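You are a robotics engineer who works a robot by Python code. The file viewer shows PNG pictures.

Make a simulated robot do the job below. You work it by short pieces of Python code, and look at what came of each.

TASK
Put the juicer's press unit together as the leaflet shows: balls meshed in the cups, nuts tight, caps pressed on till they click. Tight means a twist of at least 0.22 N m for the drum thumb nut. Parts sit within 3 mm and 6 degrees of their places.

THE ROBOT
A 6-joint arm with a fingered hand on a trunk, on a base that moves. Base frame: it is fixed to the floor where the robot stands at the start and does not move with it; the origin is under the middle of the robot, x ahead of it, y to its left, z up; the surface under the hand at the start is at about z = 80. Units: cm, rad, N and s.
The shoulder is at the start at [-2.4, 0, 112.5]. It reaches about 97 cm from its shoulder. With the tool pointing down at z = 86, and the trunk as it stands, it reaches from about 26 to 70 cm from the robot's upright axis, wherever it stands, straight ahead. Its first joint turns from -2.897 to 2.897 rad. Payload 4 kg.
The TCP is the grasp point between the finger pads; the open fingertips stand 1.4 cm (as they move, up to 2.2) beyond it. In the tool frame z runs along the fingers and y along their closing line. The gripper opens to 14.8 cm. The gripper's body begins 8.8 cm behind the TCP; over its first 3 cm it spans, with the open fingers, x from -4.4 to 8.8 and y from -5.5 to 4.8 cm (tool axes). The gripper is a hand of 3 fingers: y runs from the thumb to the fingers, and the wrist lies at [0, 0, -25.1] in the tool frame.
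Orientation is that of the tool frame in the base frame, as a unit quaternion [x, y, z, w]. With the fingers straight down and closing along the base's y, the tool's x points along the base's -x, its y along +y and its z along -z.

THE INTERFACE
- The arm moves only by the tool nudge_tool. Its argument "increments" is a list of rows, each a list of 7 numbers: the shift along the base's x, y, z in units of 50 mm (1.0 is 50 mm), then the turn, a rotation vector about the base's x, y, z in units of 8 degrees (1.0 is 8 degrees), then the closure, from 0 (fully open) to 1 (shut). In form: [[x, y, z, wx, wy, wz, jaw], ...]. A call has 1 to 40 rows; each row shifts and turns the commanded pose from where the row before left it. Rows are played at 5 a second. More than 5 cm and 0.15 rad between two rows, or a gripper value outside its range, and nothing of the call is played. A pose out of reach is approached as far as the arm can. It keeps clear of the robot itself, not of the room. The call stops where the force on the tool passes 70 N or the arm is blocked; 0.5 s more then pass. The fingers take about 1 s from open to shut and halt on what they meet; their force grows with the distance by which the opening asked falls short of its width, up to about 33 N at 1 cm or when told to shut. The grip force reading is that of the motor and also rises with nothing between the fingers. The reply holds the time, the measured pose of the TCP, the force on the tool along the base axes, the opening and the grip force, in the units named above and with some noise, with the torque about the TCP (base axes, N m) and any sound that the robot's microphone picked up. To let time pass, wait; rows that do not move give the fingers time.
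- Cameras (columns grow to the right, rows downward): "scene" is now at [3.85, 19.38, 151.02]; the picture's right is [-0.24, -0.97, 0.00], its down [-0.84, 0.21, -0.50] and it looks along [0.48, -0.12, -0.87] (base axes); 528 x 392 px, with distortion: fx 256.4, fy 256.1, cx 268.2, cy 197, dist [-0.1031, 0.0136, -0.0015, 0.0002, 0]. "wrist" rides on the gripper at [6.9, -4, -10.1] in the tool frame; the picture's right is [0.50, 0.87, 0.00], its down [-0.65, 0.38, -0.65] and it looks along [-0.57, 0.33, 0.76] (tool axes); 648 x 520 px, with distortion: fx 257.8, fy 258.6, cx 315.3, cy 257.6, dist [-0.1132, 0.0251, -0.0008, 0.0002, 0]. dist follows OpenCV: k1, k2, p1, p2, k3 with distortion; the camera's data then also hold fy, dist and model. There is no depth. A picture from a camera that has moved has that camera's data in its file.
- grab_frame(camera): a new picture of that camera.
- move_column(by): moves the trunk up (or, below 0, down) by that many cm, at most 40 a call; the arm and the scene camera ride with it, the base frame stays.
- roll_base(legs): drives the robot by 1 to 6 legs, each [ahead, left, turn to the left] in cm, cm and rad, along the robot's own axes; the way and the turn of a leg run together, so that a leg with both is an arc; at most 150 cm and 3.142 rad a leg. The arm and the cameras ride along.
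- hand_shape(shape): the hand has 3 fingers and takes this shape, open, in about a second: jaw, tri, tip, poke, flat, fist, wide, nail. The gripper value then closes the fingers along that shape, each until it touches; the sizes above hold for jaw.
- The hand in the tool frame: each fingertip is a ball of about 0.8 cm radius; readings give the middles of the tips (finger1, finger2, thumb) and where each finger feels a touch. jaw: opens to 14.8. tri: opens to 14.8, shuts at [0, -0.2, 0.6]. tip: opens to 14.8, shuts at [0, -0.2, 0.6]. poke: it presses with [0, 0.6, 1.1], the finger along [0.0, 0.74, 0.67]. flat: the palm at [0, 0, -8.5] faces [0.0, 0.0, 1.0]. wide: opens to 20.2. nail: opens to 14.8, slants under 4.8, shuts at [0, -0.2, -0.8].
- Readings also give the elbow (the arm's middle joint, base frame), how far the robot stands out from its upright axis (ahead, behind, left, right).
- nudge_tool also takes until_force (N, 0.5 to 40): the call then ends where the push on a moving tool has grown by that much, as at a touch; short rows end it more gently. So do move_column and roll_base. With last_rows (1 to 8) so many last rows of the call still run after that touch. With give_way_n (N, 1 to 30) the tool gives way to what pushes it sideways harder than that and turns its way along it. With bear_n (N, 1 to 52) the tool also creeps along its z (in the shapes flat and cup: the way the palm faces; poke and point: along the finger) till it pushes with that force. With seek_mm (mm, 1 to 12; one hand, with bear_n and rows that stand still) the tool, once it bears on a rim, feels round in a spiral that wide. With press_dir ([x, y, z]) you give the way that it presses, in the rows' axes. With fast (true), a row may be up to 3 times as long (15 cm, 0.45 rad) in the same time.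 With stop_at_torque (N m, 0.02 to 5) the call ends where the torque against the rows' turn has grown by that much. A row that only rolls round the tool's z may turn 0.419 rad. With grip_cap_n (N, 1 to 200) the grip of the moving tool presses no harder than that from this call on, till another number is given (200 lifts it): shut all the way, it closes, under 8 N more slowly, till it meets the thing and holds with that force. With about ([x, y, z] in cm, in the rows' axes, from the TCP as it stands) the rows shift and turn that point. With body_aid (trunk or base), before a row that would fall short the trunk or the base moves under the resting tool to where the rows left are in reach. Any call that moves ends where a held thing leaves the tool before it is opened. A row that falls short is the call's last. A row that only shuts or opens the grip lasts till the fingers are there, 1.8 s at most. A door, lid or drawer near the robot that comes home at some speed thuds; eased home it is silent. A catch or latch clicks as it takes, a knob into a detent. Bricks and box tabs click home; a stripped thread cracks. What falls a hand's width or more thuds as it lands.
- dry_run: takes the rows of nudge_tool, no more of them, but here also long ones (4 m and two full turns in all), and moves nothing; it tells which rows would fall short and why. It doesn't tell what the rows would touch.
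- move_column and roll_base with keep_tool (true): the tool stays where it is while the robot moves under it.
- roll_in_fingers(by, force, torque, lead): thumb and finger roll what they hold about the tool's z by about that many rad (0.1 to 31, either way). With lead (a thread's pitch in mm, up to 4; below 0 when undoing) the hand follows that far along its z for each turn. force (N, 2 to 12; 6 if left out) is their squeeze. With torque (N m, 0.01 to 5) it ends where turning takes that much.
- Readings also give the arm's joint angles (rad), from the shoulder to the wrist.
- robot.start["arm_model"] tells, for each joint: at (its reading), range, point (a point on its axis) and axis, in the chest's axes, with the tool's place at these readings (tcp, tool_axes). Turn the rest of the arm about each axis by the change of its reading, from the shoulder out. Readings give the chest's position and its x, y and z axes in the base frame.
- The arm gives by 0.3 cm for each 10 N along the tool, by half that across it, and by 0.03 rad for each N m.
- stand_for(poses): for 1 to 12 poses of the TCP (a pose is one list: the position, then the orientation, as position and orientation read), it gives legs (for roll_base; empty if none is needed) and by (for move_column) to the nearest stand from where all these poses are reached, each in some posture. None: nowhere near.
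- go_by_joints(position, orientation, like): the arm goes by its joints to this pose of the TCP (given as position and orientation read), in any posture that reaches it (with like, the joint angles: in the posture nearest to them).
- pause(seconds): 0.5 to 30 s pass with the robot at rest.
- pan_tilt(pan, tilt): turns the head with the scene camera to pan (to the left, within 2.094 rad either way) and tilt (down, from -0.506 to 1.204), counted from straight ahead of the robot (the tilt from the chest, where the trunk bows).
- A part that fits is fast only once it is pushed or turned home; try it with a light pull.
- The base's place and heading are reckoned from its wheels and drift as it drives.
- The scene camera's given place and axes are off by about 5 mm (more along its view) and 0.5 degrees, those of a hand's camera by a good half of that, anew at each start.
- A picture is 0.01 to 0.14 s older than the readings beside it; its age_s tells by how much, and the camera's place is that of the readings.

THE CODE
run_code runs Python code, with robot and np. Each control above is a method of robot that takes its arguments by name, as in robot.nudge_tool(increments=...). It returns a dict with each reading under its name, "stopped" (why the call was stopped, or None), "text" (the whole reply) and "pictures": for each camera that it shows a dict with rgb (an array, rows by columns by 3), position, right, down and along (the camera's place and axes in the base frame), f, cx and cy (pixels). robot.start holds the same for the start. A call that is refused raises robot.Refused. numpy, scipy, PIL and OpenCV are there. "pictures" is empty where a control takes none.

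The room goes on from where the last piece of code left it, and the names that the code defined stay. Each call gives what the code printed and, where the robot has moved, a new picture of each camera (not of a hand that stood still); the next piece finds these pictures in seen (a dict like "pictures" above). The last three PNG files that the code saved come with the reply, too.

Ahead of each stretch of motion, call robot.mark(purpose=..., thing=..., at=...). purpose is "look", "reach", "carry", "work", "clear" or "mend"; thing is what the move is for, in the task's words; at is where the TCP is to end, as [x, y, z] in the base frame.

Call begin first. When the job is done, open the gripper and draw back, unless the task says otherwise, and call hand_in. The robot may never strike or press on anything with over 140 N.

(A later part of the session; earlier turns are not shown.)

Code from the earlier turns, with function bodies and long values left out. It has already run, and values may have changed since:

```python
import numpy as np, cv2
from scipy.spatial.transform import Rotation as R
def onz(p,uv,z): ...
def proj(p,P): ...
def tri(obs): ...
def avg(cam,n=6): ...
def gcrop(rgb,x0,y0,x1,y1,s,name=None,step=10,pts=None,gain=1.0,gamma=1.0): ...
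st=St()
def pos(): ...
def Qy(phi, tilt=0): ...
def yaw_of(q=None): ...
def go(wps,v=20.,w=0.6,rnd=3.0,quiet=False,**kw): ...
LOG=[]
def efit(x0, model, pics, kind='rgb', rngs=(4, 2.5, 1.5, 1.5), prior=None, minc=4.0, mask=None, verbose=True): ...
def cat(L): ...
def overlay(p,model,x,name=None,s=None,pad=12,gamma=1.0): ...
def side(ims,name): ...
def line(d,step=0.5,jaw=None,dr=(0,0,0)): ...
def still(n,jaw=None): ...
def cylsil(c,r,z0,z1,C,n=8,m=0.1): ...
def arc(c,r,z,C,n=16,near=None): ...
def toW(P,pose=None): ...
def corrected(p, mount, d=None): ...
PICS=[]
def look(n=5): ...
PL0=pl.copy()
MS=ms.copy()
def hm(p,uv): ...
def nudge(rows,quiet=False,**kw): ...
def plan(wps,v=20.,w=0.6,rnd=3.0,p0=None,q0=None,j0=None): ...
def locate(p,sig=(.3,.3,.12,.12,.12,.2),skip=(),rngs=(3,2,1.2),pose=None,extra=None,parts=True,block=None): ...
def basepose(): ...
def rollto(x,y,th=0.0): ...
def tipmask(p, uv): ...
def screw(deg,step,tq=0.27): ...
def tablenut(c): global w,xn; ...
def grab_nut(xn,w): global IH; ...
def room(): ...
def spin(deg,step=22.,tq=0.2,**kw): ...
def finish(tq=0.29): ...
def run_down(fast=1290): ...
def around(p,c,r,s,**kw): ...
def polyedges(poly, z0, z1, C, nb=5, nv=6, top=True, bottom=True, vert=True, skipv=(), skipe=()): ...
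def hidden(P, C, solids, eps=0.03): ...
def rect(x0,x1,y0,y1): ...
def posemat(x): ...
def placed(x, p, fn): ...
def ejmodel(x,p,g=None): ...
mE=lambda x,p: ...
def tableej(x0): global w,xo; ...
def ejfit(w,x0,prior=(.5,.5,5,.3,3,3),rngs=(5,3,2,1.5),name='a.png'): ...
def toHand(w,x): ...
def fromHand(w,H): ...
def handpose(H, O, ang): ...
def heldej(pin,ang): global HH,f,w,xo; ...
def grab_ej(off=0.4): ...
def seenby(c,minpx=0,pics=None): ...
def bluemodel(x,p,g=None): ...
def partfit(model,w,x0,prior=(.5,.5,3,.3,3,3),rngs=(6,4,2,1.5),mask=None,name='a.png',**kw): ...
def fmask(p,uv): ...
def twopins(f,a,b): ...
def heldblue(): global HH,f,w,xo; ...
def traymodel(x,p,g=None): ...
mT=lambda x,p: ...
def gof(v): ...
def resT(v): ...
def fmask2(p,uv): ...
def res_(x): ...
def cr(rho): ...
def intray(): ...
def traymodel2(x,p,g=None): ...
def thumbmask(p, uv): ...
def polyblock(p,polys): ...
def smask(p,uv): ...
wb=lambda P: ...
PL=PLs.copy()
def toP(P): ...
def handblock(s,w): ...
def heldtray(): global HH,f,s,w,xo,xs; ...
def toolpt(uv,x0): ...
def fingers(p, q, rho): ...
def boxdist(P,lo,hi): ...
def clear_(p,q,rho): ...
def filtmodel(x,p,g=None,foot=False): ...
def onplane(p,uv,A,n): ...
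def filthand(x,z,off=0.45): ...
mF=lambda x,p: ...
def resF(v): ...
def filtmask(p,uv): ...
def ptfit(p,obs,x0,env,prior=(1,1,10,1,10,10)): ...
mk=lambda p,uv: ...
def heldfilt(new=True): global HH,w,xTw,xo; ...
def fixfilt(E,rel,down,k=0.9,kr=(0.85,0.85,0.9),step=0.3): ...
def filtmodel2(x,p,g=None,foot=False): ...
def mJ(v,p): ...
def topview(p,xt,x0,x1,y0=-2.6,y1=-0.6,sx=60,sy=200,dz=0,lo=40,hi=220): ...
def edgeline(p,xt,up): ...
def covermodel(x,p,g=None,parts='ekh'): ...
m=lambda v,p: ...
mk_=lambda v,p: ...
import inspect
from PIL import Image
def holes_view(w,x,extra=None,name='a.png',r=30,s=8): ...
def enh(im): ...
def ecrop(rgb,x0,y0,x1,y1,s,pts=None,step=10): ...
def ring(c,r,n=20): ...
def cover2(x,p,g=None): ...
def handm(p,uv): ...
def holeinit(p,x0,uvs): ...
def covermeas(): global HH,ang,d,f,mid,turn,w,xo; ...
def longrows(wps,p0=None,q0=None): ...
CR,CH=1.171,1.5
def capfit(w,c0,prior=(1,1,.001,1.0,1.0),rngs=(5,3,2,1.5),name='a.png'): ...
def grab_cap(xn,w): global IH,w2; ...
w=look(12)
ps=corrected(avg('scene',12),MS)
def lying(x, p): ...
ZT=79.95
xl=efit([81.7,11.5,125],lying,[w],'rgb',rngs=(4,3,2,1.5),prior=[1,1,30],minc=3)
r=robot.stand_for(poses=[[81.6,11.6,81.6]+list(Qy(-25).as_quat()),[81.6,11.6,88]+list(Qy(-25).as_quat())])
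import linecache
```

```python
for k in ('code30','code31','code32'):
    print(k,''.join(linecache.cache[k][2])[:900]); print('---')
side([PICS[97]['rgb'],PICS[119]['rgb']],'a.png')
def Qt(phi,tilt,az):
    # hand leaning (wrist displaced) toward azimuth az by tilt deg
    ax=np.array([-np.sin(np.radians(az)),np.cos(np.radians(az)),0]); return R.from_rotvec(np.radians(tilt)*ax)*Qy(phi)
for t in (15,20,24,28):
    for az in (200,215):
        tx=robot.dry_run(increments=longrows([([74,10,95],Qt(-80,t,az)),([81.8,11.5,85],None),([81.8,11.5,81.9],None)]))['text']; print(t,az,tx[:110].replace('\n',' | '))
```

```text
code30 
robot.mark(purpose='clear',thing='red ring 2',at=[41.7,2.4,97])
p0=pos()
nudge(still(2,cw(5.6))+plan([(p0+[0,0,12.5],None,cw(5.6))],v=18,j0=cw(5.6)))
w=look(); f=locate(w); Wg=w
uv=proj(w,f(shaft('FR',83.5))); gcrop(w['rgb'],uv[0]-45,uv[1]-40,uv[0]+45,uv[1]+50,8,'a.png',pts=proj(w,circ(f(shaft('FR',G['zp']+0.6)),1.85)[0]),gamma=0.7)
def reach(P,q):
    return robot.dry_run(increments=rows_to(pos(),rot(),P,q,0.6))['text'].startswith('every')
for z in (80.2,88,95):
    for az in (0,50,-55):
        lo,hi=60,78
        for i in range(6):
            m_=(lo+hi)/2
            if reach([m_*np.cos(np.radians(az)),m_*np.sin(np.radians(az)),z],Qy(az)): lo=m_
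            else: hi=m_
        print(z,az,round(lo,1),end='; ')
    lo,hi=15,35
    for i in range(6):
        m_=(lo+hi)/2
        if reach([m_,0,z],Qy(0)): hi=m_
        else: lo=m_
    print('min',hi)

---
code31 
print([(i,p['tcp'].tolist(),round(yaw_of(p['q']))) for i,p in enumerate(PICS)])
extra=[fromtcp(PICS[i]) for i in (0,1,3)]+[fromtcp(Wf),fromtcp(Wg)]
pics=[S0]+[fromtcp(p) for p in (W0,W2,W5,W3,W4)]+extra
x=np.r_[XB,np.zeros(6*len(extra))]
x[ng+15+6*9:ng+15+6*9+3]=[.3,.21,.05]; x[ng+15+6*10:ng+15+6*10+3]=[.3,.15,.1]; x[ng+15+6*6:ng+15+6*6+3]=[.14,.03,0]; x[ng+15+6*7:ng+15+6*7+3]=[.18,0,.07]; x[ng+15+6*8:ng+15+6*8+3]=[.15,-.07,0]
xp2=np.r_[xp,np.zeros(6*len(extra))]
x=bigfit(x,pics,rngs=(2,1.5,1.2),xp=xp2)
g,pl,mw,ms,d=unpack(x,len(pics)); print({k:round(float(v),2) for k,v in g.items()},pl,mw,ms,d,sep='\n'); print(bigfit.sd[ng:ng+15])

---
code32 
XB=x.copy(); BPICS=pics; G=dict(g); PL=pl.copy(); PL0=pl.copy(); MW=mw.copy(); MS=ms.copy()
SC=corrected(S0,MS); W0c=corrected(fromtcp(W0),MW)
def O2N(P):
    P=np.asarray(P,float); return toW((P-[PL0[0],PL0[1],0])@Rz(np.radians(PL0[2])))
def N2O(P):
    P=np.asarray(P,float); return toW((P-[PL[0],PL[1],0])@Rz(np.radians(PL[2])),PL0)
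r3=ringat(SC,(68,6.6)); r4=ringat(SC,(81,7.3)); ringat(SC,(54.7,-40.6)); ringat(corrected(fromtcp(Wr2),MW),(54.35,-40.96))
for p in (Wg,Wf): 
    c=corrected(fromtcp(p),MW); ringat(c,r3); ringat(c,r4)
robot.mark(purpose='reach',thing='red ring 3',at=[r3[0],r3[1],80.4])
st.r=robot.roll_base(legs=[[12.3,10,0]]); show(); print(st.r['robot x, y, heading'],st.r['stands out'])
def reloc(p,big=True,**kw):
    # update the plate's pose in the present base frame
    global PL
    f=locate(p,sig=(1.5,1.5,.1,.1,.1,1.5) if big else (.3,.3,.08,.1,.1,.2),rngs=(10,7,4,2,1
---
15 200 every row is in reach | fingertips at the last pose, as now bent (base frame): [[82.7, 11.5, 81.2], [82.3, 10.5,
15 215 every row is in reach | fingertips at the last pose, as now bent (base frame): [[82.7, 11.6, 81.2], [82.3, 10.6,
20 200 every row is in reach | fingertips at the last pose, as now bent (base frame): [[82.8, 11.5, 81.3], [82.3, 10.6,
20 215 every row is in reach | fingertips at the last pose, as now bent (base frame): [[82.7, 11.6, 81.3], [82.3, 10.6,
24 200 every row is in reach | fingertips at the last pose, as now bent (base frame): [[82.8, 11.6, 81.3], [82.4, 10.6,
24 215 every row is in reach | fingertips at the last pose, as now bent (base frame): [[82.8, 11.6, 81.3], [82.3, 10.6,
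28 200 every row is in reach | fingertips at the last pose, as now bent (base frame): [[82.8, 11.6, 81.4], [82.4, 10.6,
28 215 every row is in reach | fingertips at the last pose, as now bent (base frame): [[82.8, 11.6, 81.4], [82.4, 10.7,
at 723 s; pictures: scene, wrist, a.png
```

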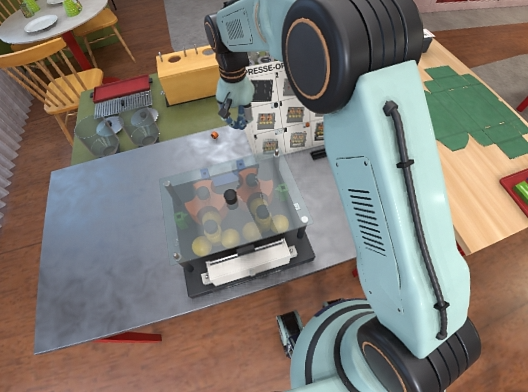

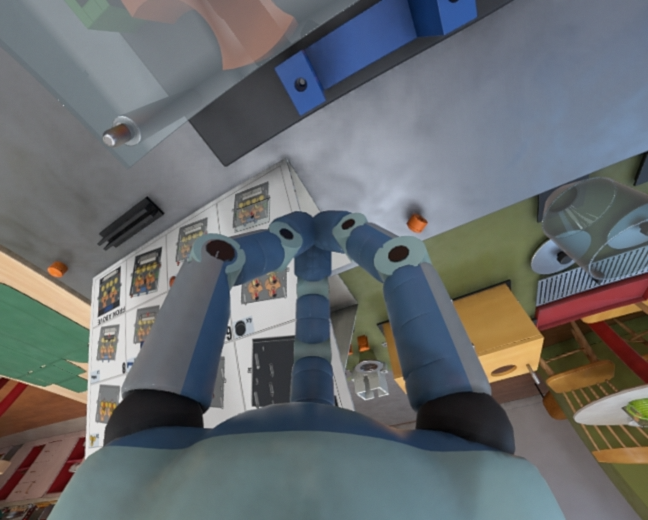

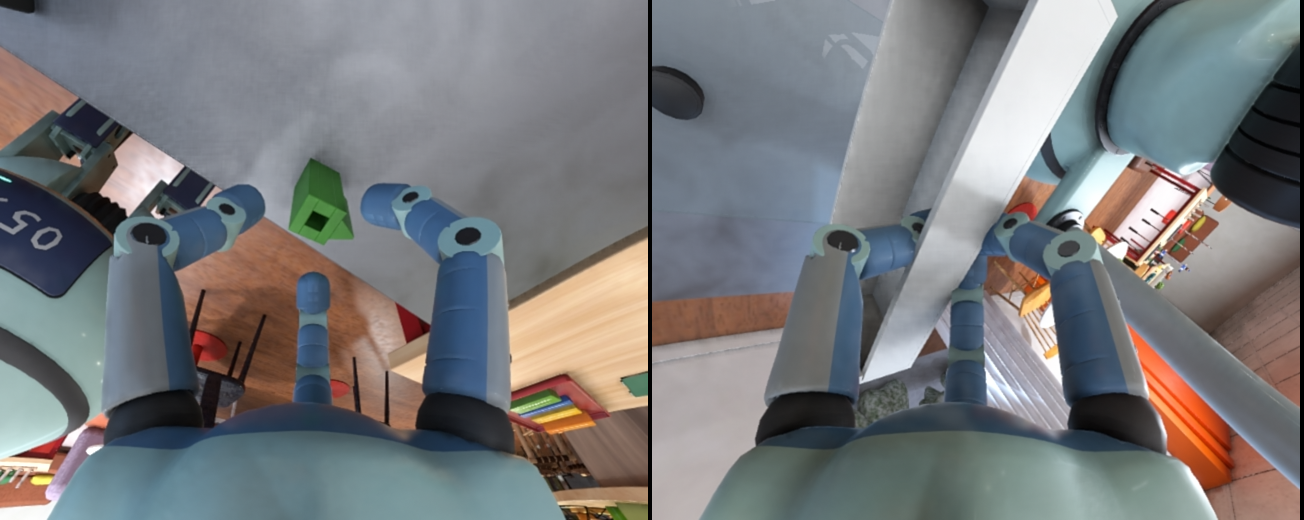

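```python
b=basepose(); print(b)
def ok(P,q,via=None):
    wp=[([62,3,100],q),(np.r_[P[:2],max(P[2],92)],None),(P,None)]
    return robot.dry_run(increments=longrows(wp))['text'].startswith('every')
def maxr(az,z,q,lo=62,hi=80):
    for i in range(6):
        m_=(lo+hi)/2
        if ok(np.array([b[0]+m_*np.cos(np.radians(az)),b[1]+m_*np.sin(np.radians(az)),z]),q): lo=m_
        else: hi=m_
    return round(lo,1)
print('az7',maxr(7,81.5,Qy(-170)),'z88',maxr(7,88,Qy(-170)),'az-42',maxr(-42,81.3,Qy(-25)), 'az17',maxr(17,81.5,Qy(-170)))
for t in (4,7,10,12,14):
    print(t,ok(np.array([82.5,10.65,81.7]),Qt(-170,t,197)),end='; ')
# neighbours behind the table
print(tri([ps,w],[[167,105],[509,282]]) if False else '')
```

```text
[  8.88 -10.91  -0.01]
az7 69.6 z88 69.9 az-42 70.2 az17 69.9
4 False; 7 False; 10 False; 12 False; 14 False; 
at 723 s; pictures: scene, wrist
```

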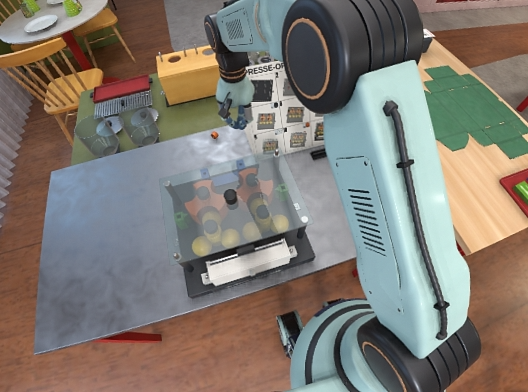

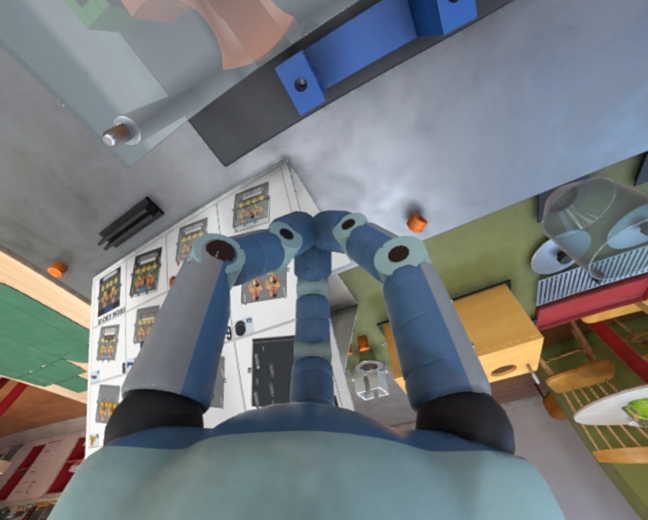

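```python
last=None
for L_ in LOG:
    bb=np.array(L_['r']['robot x, y, heading'])
    if last is None or np.linalg.norm(bb[:2]-last[:2])>1: print(L_['r']['time_s'],bb,L_['r']['stands out'],L_['r']['chest position'])
    last=bb
print(min(L_['r']['stands out'][0] for L_ in LOG), robot.start['stands out'] if 'stands out' in robot.start else '')
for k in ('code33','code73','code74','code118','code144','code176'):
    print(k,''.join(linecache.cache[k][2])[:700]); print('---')
print(PL0)
```

```text
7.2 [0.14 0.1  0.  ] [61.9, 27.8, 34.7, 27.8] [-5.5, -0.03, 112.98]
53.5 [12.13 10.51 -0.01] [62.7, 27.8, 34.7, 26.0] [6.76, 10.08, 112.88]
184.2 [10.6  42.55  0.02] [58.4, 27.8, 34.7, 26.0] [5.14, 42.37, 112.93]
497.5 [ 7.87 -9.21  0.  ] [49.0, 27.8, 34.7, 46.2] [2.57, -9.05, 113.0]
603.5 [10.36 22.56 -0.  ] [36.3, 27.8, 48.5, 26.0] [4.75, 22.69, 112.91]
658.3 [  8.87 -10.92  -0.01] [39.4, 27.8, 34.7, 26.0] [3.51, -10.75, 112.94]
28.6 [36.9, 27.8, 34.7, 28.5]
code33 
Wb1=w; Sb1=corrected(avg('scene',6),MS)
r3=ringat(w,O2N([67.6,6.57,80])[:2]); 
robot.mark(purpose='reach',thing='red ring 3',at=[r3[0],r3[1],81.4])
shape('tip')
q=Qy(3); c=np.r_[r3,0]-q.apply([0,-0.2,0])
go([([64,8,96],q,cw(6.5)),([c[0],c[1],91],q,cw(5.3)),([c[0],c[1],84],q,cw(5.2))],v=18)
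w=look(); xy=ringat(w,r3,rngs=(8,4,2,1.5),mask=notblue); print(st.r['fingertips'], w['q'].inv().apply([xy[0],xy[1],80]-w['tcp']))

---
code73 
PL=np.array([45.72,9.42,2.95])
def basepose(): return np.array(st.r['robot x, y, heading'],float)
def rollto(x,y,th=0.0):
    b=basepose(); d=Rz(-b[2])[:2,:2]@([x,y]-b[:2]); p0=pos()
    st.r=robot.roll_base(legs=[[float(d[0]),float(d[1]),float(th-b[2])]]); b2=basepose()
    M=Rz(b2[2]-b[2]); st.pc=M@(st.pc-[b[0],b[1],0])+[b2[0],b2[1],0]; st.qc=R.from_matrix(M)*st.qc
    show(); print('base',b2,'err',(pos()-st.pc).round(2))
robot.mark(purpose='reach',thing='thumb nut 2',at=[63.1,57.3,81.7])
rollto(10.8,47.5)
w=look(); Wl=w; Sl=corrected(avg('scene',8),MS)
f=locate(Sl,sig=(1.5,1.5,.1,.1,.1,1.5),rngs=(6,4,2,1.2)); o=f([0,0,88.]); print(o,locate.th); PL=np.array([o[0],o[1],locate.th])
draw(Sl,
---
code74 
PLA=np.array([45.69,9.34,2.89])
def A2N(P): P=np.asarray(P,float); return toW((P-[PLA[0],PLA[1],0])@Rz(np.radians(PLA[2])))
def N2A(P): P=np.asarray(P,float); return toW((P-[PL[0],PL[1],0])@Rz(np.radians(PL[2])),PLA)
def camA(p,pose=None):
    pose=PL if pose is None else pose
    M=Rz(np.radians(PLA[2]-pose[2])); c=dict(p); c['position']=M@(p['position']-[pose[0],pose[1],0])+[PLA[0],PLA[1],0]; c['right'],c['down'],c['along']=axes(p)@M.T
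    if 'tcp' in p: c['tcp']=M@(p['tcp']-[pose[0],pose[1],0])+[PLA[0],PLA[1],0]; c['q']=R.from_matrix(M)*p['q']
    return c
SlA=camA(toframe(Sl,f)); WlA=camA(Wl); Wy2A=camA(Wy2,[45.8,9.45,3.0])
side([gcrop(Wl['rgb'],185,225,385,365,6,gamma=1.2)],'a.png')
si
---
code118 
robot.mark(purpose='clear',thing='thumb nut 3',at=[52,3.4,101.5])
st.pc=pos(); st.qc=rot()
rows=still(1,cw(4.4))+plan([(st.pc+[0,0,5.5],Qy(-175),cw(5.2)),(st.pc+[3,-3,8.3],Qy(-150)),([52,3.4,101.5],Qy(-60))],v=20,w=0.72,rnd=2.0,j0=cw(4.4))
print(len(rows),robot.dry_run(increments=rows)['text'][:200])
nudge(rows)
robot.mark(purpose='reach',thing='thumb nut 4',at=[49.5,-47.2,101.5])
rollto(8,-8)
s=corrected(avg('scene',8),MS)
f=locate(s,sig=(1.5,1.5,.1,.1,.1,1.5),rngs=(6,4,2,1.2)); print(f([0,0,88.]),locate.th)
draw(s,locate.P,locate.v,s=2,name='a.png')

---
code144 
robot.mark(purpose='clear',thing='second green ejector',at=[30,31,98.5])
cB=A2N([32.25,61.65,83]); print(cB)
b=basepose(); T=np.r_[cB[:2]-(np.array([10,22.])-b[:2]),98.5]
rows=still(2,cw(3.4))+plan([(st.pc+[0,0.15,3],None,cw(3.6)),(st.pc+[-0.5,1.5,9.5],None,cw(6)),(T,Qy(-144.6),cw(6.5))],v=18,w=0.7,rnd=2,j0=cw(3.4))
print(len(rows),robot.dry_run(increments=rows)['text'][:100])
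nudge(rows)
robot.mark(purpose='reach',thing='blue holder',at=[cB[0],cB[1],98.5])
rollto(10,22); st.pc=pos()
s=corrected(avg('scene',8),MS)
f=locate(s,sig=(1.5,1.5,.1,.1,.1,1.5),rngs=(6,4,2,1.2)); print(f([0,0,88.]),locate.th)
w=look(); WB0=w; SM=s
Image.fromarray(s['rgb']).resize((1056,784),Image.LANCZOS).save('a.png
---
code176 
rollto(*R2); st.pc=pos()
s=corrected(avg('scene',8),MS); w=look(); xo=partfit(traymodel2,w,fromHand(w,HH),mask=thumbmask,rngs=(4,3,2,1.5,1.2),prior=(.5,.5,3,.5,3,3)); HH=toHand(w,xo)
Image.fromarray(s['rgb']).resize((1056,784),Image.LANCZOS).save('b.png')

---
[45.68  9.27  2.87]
at 723 s; pictures: none, as the robot has not moved
```

```python
PLold=PL.copy(); capL=toP([81.8,11.5,81.1]); cap2P=toP([64.9,-46.2,79.95]); azL=131-PL[2]
robot.mark(purpose='mend',thing='first orange cap, fallen on its side',at=[82.5,10.65,81.8])
rollto(12.7,-1.0); st.pc=pos()
s=corrected(avg('scene',10),MS); w=look(8); WK4=w; PS4=s
f=locate(w,sig=(1.5,1.5,.1,.1,.1,1.5),rngs=(8,6,4,2,1.2)); print(f([0,0,88.]),locate.th)
gcrop(w['rgb'],0,0,648,400,1.6,'c.png',step=40,pts=proj(w,locate.P[locate.v]))
f2=locate(s,sig=(1.5,1.5,.1,.1,.1,1.5),rngs=(5,3,2,1.2)); print(f2([0,0,88.]),locate.th)
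gcrop(s['rgb'],140,100,400,320,4,'b.png',step=20,pts=proj(s,locate.P[locate.v]))
```

```text
t 724.6 p [69.33, 13.51, 100.4] phi -24.7 zax [0.62 0.2 ] F [-0.3, -0.7, 0.3] T [-0.03, -0.01, 0.0] w 0.01 gf 15.8
   | stops so far: 1
base [12.77 -1.13  0.  ] err [ 0.14 -0.51 -0.25]
rigid [ 0.01  0.08 -0.02  0.04 -0.01 -0.07] sd [0.04 0.05 0.07 0.08 0.09 0.11] n 88 med 0.18 inl 0.78
[46.01  9.84 87.98] 3.968547816904649
rigid [-0.08  0.18  0.08 -0.02 -0.03 -0.12] sd [0.03 0.01 0.05 0.09 0.09 0.07] n 795 med 0.26 inl 0.79
[45.92  9.9  88.08] 3.9128737384642482
at 725 s; pictures: scene, wrist, c.png, b.png
```

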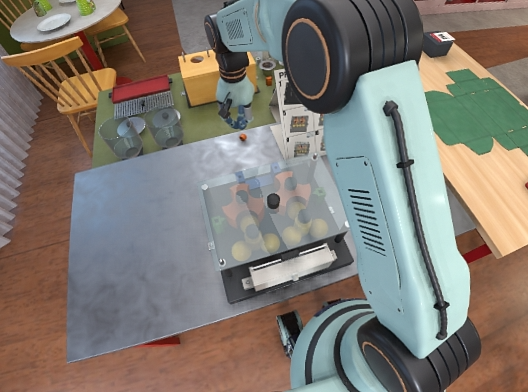

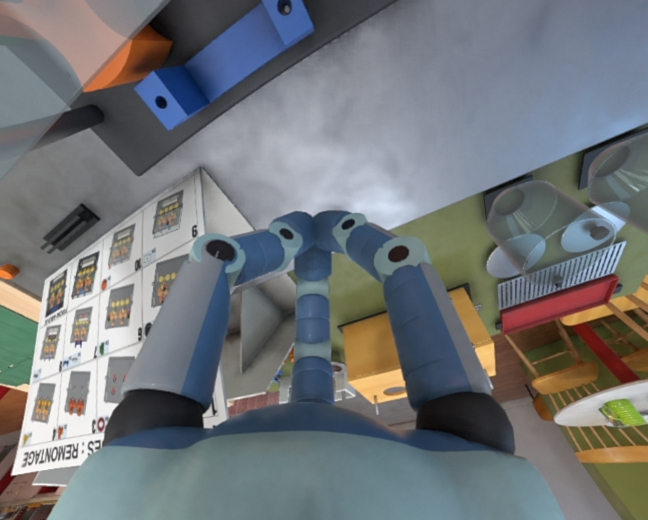

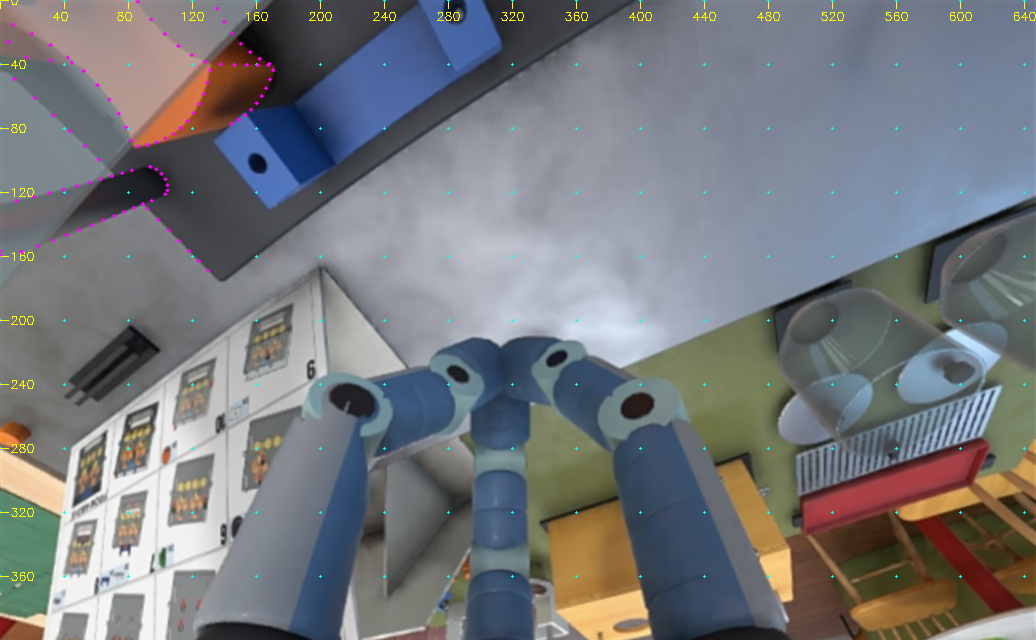

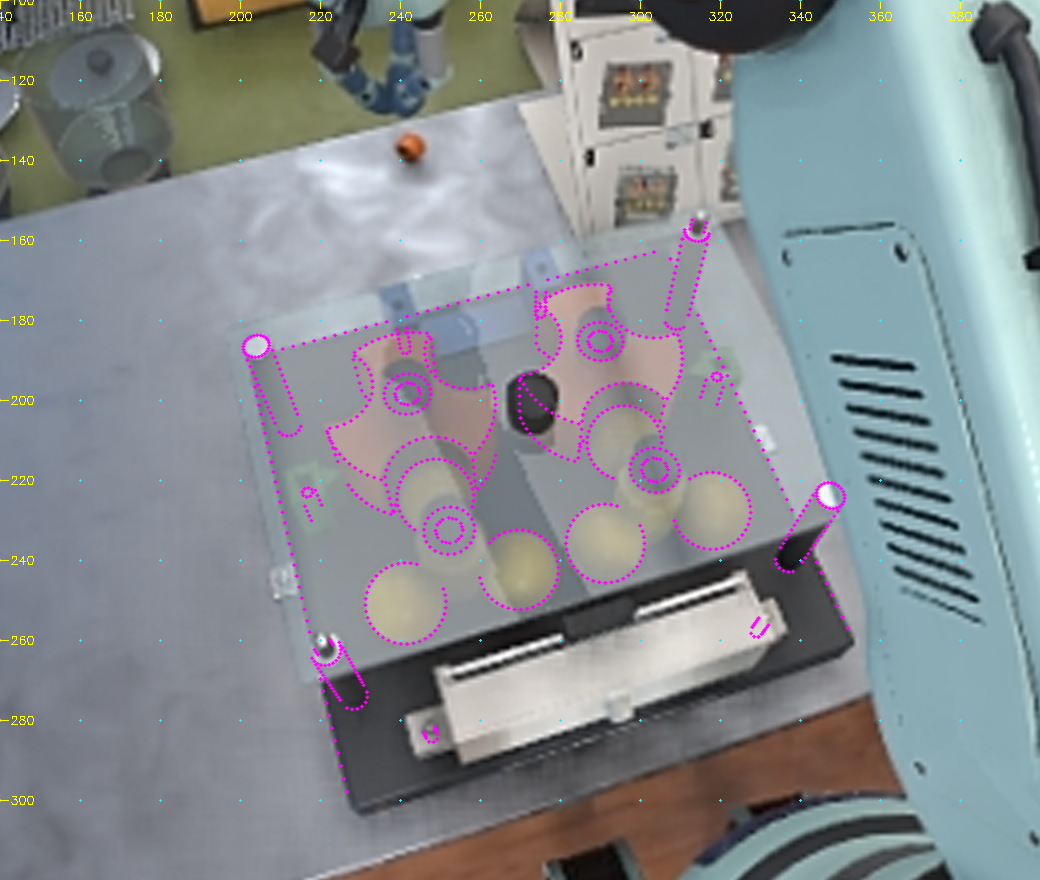

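```python
PL=np.array([45.97,9.87,3.95])
xs_=efit([*toW(capL)[:2],132],lying,[s],'rgb',rngs=(2,1.5),prior=[1,1,30],minc=3)
print(toW(capL))
for uv_s,uv_w in (([189,107],[467,283]),([179,62],[495,345])):
    try: print(tri([(s,np.array(uv_s,float)),(w,np.array(uv_w,float))]))
    except Exception as e: print(e)
side([gcrop(s['rgb'],160,30,300,150,5,step=20),gcrop(w['rgb'],330,260,520,420,3.75,step=20)],'a.png')
azo=131.; u=np.array([np.cos(np.radians(azo)),np.sin(np.radians(azo)),0])
qP=Qt(azo+60,6,205)
print(yaw_of(qP), qP.apply([0,0,1]))
for nm,t in zip(('f1','f2','th'),([0.866,0.5,0],[-0.866,0.5,0],[0,-1,0])):
    v_=qP.apply(t); print(nm,np.degrees(np.arctan2(v_[1],v_[0])).round(1),v_[2].round(3))
```

```text
fit [81.723, 11.868, 140.404] n 57 med|r| 0.19 inl 0.93
[81.77 11.59 81.1 ]
(array([115.97,  31.72,  70.84]), [array([-0.02,  0.17]), array([-0.01,  0.34])])
(array([136.21,  34.05,  79.67]), [array([-2.13,  4.27]), array([-3.34,  7.84])])
-168.84274415786803 [ 0.09  0.04 -0.99]
f1 -49.1 0.029
f2 -169.1 -0.101
th 71.2 0.073
at 725 s; pictures: a.png
```

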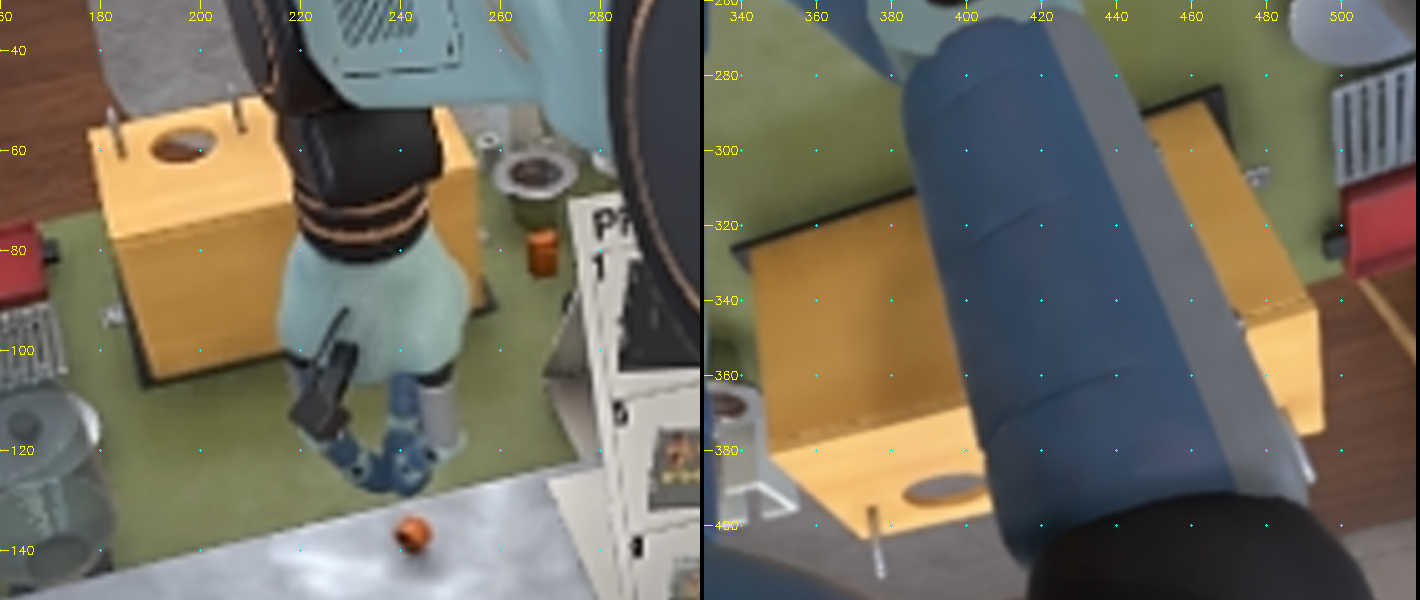

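```python
azo=133.; u=np.array([np.cos(np.radians(azo)),np.sin(np.radians(azo)),0])
qP=Qt(azo+60,6,205)
Th=np.array([81.75,11.7,81.12])-0.96*u-qP.apply([0,0,0.62])+[0,0,3.0]
wps=[([74,14,96],Qt(-85,2,205),cr(2.6)),([81,12,89],Qt(-150,6,205),cr(3.0)),(Th,qP,cr(3.0))]
rows=plan(wps,v=14,w=0.68,rnd=2.0); print(len(rows),robot.dry_run(increments=rows)['text'][:300])
nudge(rows)
w=look(10); WK5=w; ZT=79.95
xl=efit([81.75,11.7,133],lying,[w],'rgb',rngs=(10,7,4,3,2,1.5),prior=[1,1,20],minc=3,mask=hm); overlay(w,lying,xl,'a.png',gamma=0.8)
print(st.r['fingertips'])
```

```text
21 every row is in reach
fingertips at the last pose, as now bent (base frame): [[82.8, 10.5, 84.2], [81.8, 10.9, 84.1], [82.6, 11.6, 84.2]]
t 729.2 p [82.48, 11.0, 84.78] phi -167.2 zax [5.15 1.88] F [0.6, -0.3, 0.6] T [0.0, 0.01, 0.01] w 4.48 gf 0.1
   | stops so far: 1
   err [0.13 0.03 0.04]
fit [82.197, 11.943, 131.51] n 38 med|r| 0.52 inl 0.58
[[2.61, 1.51, 0.57], [-2.62, 1.47, 0.62], [-0.08, -3.03, 0.52]]
at 729 s; pictures: scene, wrist, a.png
```

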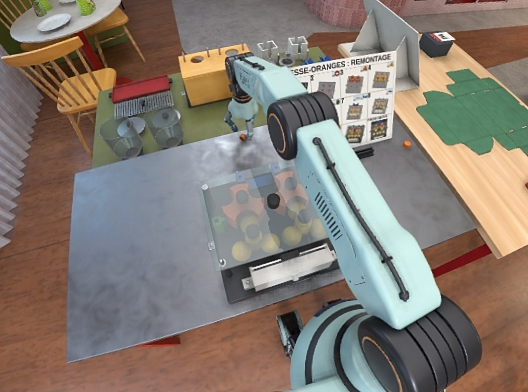

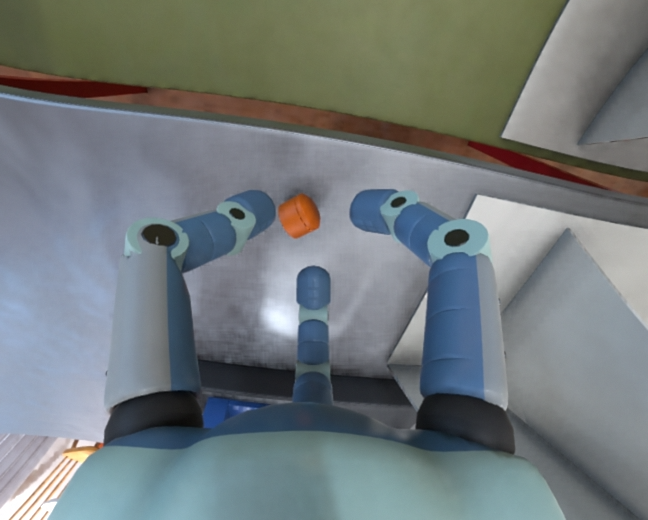

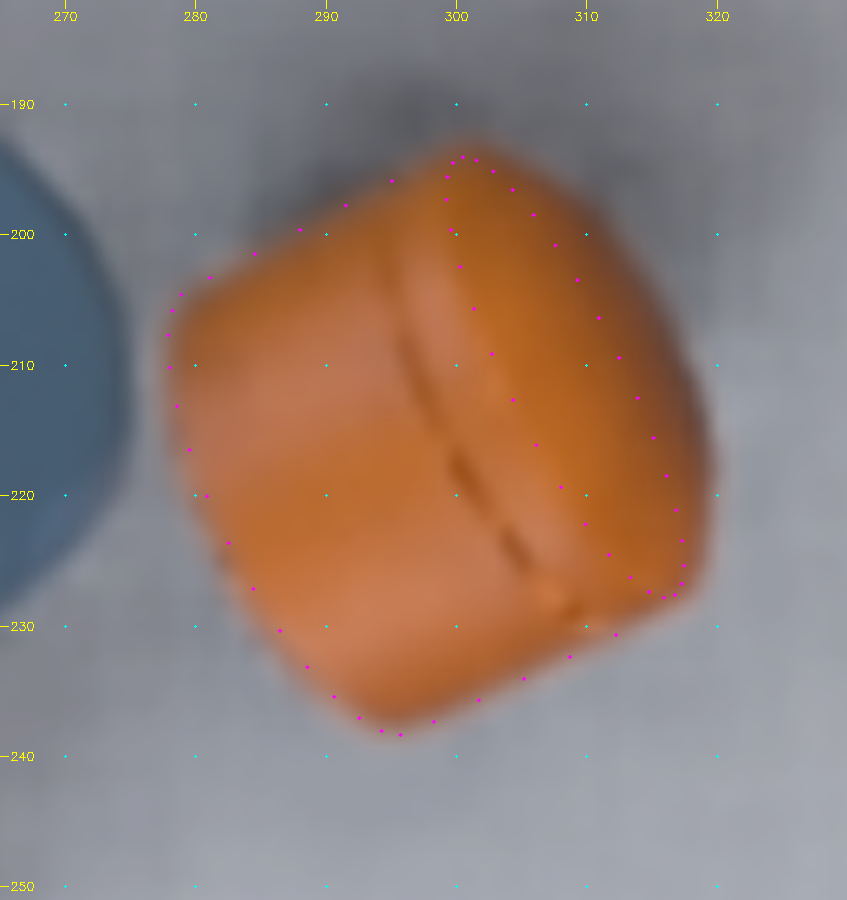

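```python
def lying2(x,p):
    # x: open-face centre x,y, azimuth of open end, axis height, pitch (open end down, deg)
    a=np.radians(x[2]); th=np.radians(x[4]); u=np.array([np.cos(a)*np.cos(th),np.sin(a)*np.cos(th),-np.sin(th)]); l=np.array([-np.sin(a),np.cos(a),0]); M=np.c_[l,np.cross(-u,l),-u]
    O=np.array([x[0],x[1],x[3]]); C=(np.asarray(p['position'])-O)@M
    L=cylsil([0,0],CR,0,1.4,C,8,0.1)+[arc([0,0],CR,0.02,C,32,0.05)]
    P,T,v=cat(L); P=P@M.T+O; return P,T@M.T,v
u=np.array([np.cos(np.radians(131.5)),np.sin(np.radians(131.5))])
for zz,pz in ((81.12,.001),(81.12,1.)):
    x2=efit([*(xl[:2]+0.75*u),131.5,zz,0],lying2,[w],'rgb',rngs=(3,2,1.5),prior=[1,1,20,pz,.001],minc=3)
overlay(w,lying2,x2,'a.png',gamma=0.8)
print(np.round(proj(w,w['tcp']+w['q'].apply(w['tips'])),1))
s=corrected(avg('scene',10),MS); efit([81.75,11.8,133],lying,[s],'rgb',rngs=(2,1.5),prior=[1,1,30],minc=3)
print('edge',onz(w,np.array([[200,118],[400,152.]]),79.95))
```

```text
fit [81.623, 12.543, 133.392, 81.12, 0.0] n 31 med|r| 0.23 inl 0.74
fit [81.537, 12.555, 132.909, 80.955, 0.0] n 31 med|r| 0.17 inl 0.77
[[368.3 215.7]
 [313.2 281. ]
 [257.9 217.1]]
fit [81.596, 11.747, 129.846] n 57 med|r| 0.20 inl 0.81
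edge [[86.36 18.48 79.95]
 [87.05  6.95 79.95]]
at 729 s; pictures: a.png
```

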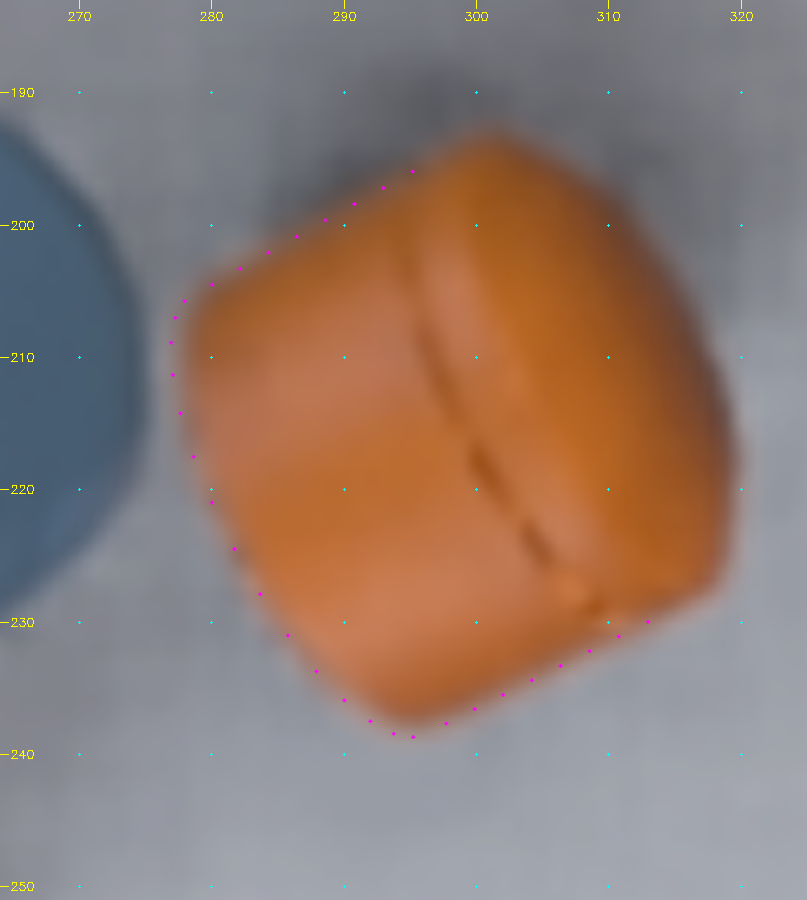

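```python
rows=plan([(st.pc+[0.3,0.25,-1.0],None),(st.pc+[0.3,0.25,-3.0],None)],v=6,rnd=0.4)
print(robot.dry_run(increments=rows)['text'][:100])
nudge(rows)
w=look(10); WK6=w
x2=efit([81.58,12.55,133,81.1,0],lying2,[w],'rgb',rngs=(6,4,3,2,1.5),prior=[1,1,20,.1,.001],minc=3,mask=tipmask); overlay(w,lying2,x2,'a.png',gamma=0.8)
def tipsInCap(w,x):
    a=np.radians(x[2]); th=np.radians(x[4]); u=np.array([np.cos(a)*np.cos(th),np.sin(a)*np.cos(th),-np.sin(th)]); l=np.array([-np.sin(a),np.cos(a),0])
    Tp=w['tcp']+w['q'].apply(w['tips'])-np.array([x[0],x[1],x[3]]); return np.c_[Tp@-u,Tp@l,Tp@np.cross(u,l)].round(2)
print(tipsInCap(w,x2))
```

```text
every row is in reach
fingertips at the last pose, as now bent (base frame): [[84.8, 9.0, 81.3], [79
t 730.6 p [82.66, 11.35, 81.77] phi -167.0 zax [5.14 1.89] F [0.0, -0.2, -0.6] T [0.0, -0.01, 0.01] w 4.46 gf 0.1
   | stops so far: 1
   err [0.01 0.13 0.03]
fit [81.525, 12.608, 130.787, 81.017, 0.0] n 30 med|r| 0.29 inl 0.83
[[ 4.73 -0.19  0.3 ]
 [ 0.28  2.53 -0.15]
 [ 0.03 -2.6   0.41]]
at 731 s; pictures: scene, wrist, a.png
```

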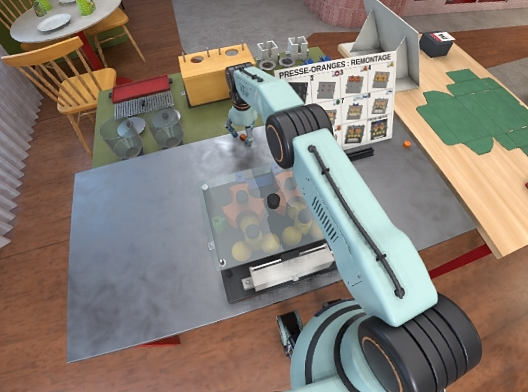

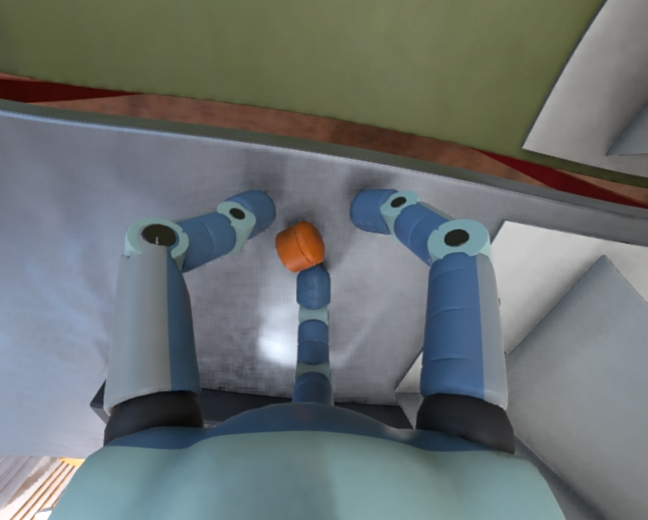

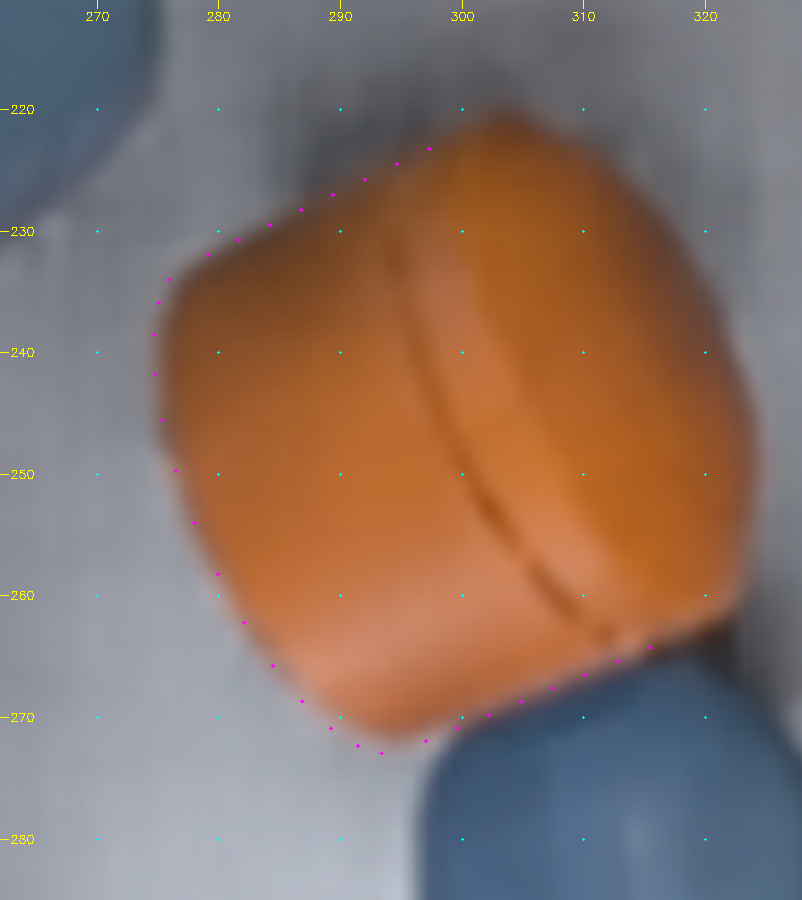

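```python
u3=np.array([np.cos(np.radians(131.5)),np.sin(np.radians(131.5)),0])
nudge(line(-0.12*u3+[0,0,-0.08],0.2,jaw=cr(2.7),dr=(0,0,-2)),quiet=True)
nudge(still(3,1.0),grip_cap_n=6)
w=look(6); WK7=w; print(st.r['fingertips'])
x2=efit(x2,lying2,[w],'rgb',rngs=(6,4,3,2,1.5),prior=[1,1,20,.1,3],minc=3); overlay(w,lying2,x2,'a.png',gamma=0.8)
print(tipsInCap(w,x2))
```

```text
t 732.8 p [82.77, 11.2, 81.85] phi -168.9 zax [5.16 1.69] F [0.0, 0.1, -0.2] T [0.03, 0.04, 0.01] w 1.72 gf 4.4
   | mean force: [-0.34, 0.13, 0.49]
   | touch: [[-0.14, 0.0, 0.72], [-1.47, 0.56, 0.69], [-0.31, -1.5, 0.6]]
   | stops so far: 1
   err [0.04 0.07 0.19]
[[0.54, 0.34, 0.65], [-1.87, 1.06, 0.59], [0.01, -2.15, 0.62]]
fit [80.363, 12.448, 140.509, 79.355, 12.447] n 28 med|r| 0.15 inl 0.82
[[ 3.63 -0.49  1.11]
 [ 1.64  1.02  1.38]
 [ 2.32 -2.63  1.54]]
at 733 s; pictures: scene, wrist, a.png
```

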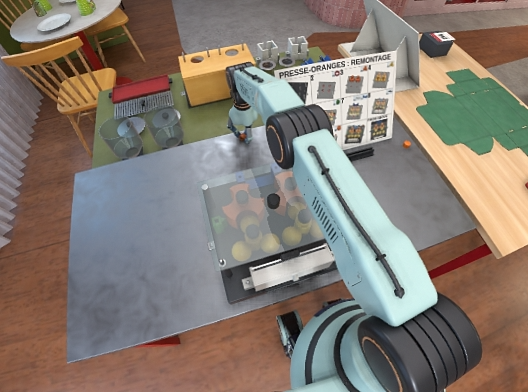

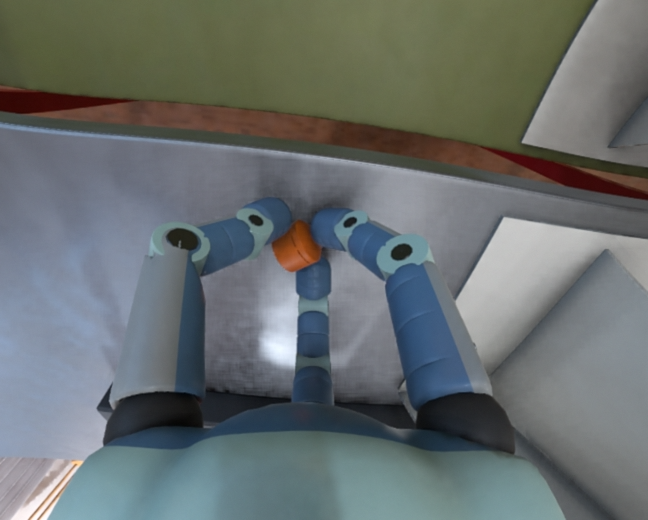

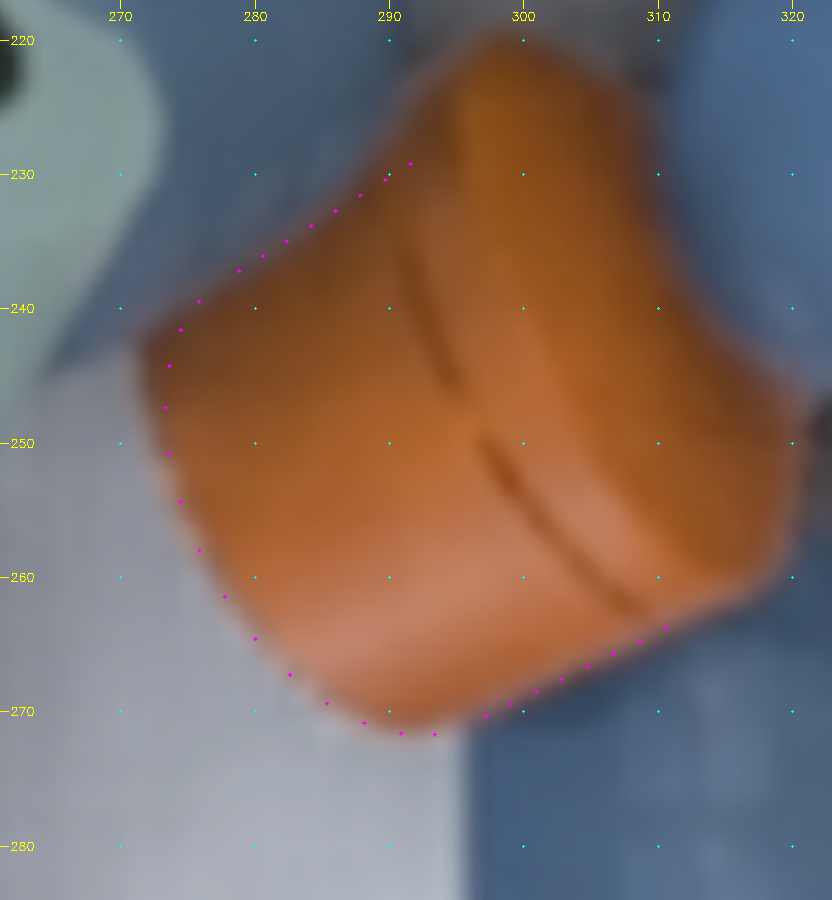

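```python
go([(st.pc+[-0.3,0.4,1.2],None)],v=4)
w=look(6); WK8=w; print(st.r['fingertips'])
side([gcrop(WK7['rgb'],255,200,345,300,6,gamma=0.8),gcrop(w['rgb'],255,200,345,300,6,gamma=0.8)],'a.png')
```

```text
t 734.1 p [82.51, 11.64, 82.86] phi -168.9 zax [5.27 1.67] F [0.5, -0.4, 0.4] T [0.02, 0.01, -0.01] w 1.7 gf 4.1
   | touch: [[0.04, -0.01, 0.59], [-1.25, 0.64, 0.56], [-0.15, -1.34, 0.49]]
   | stops so far: 1
   err [0.08 0.11 0.  ]
[[0.61, 0.26, 0.46], [-1.75, 1.05, 0.65], [-0.04, -1.85, 0.58]]
at 734 s; pictures: scene, wrist, a.png
```

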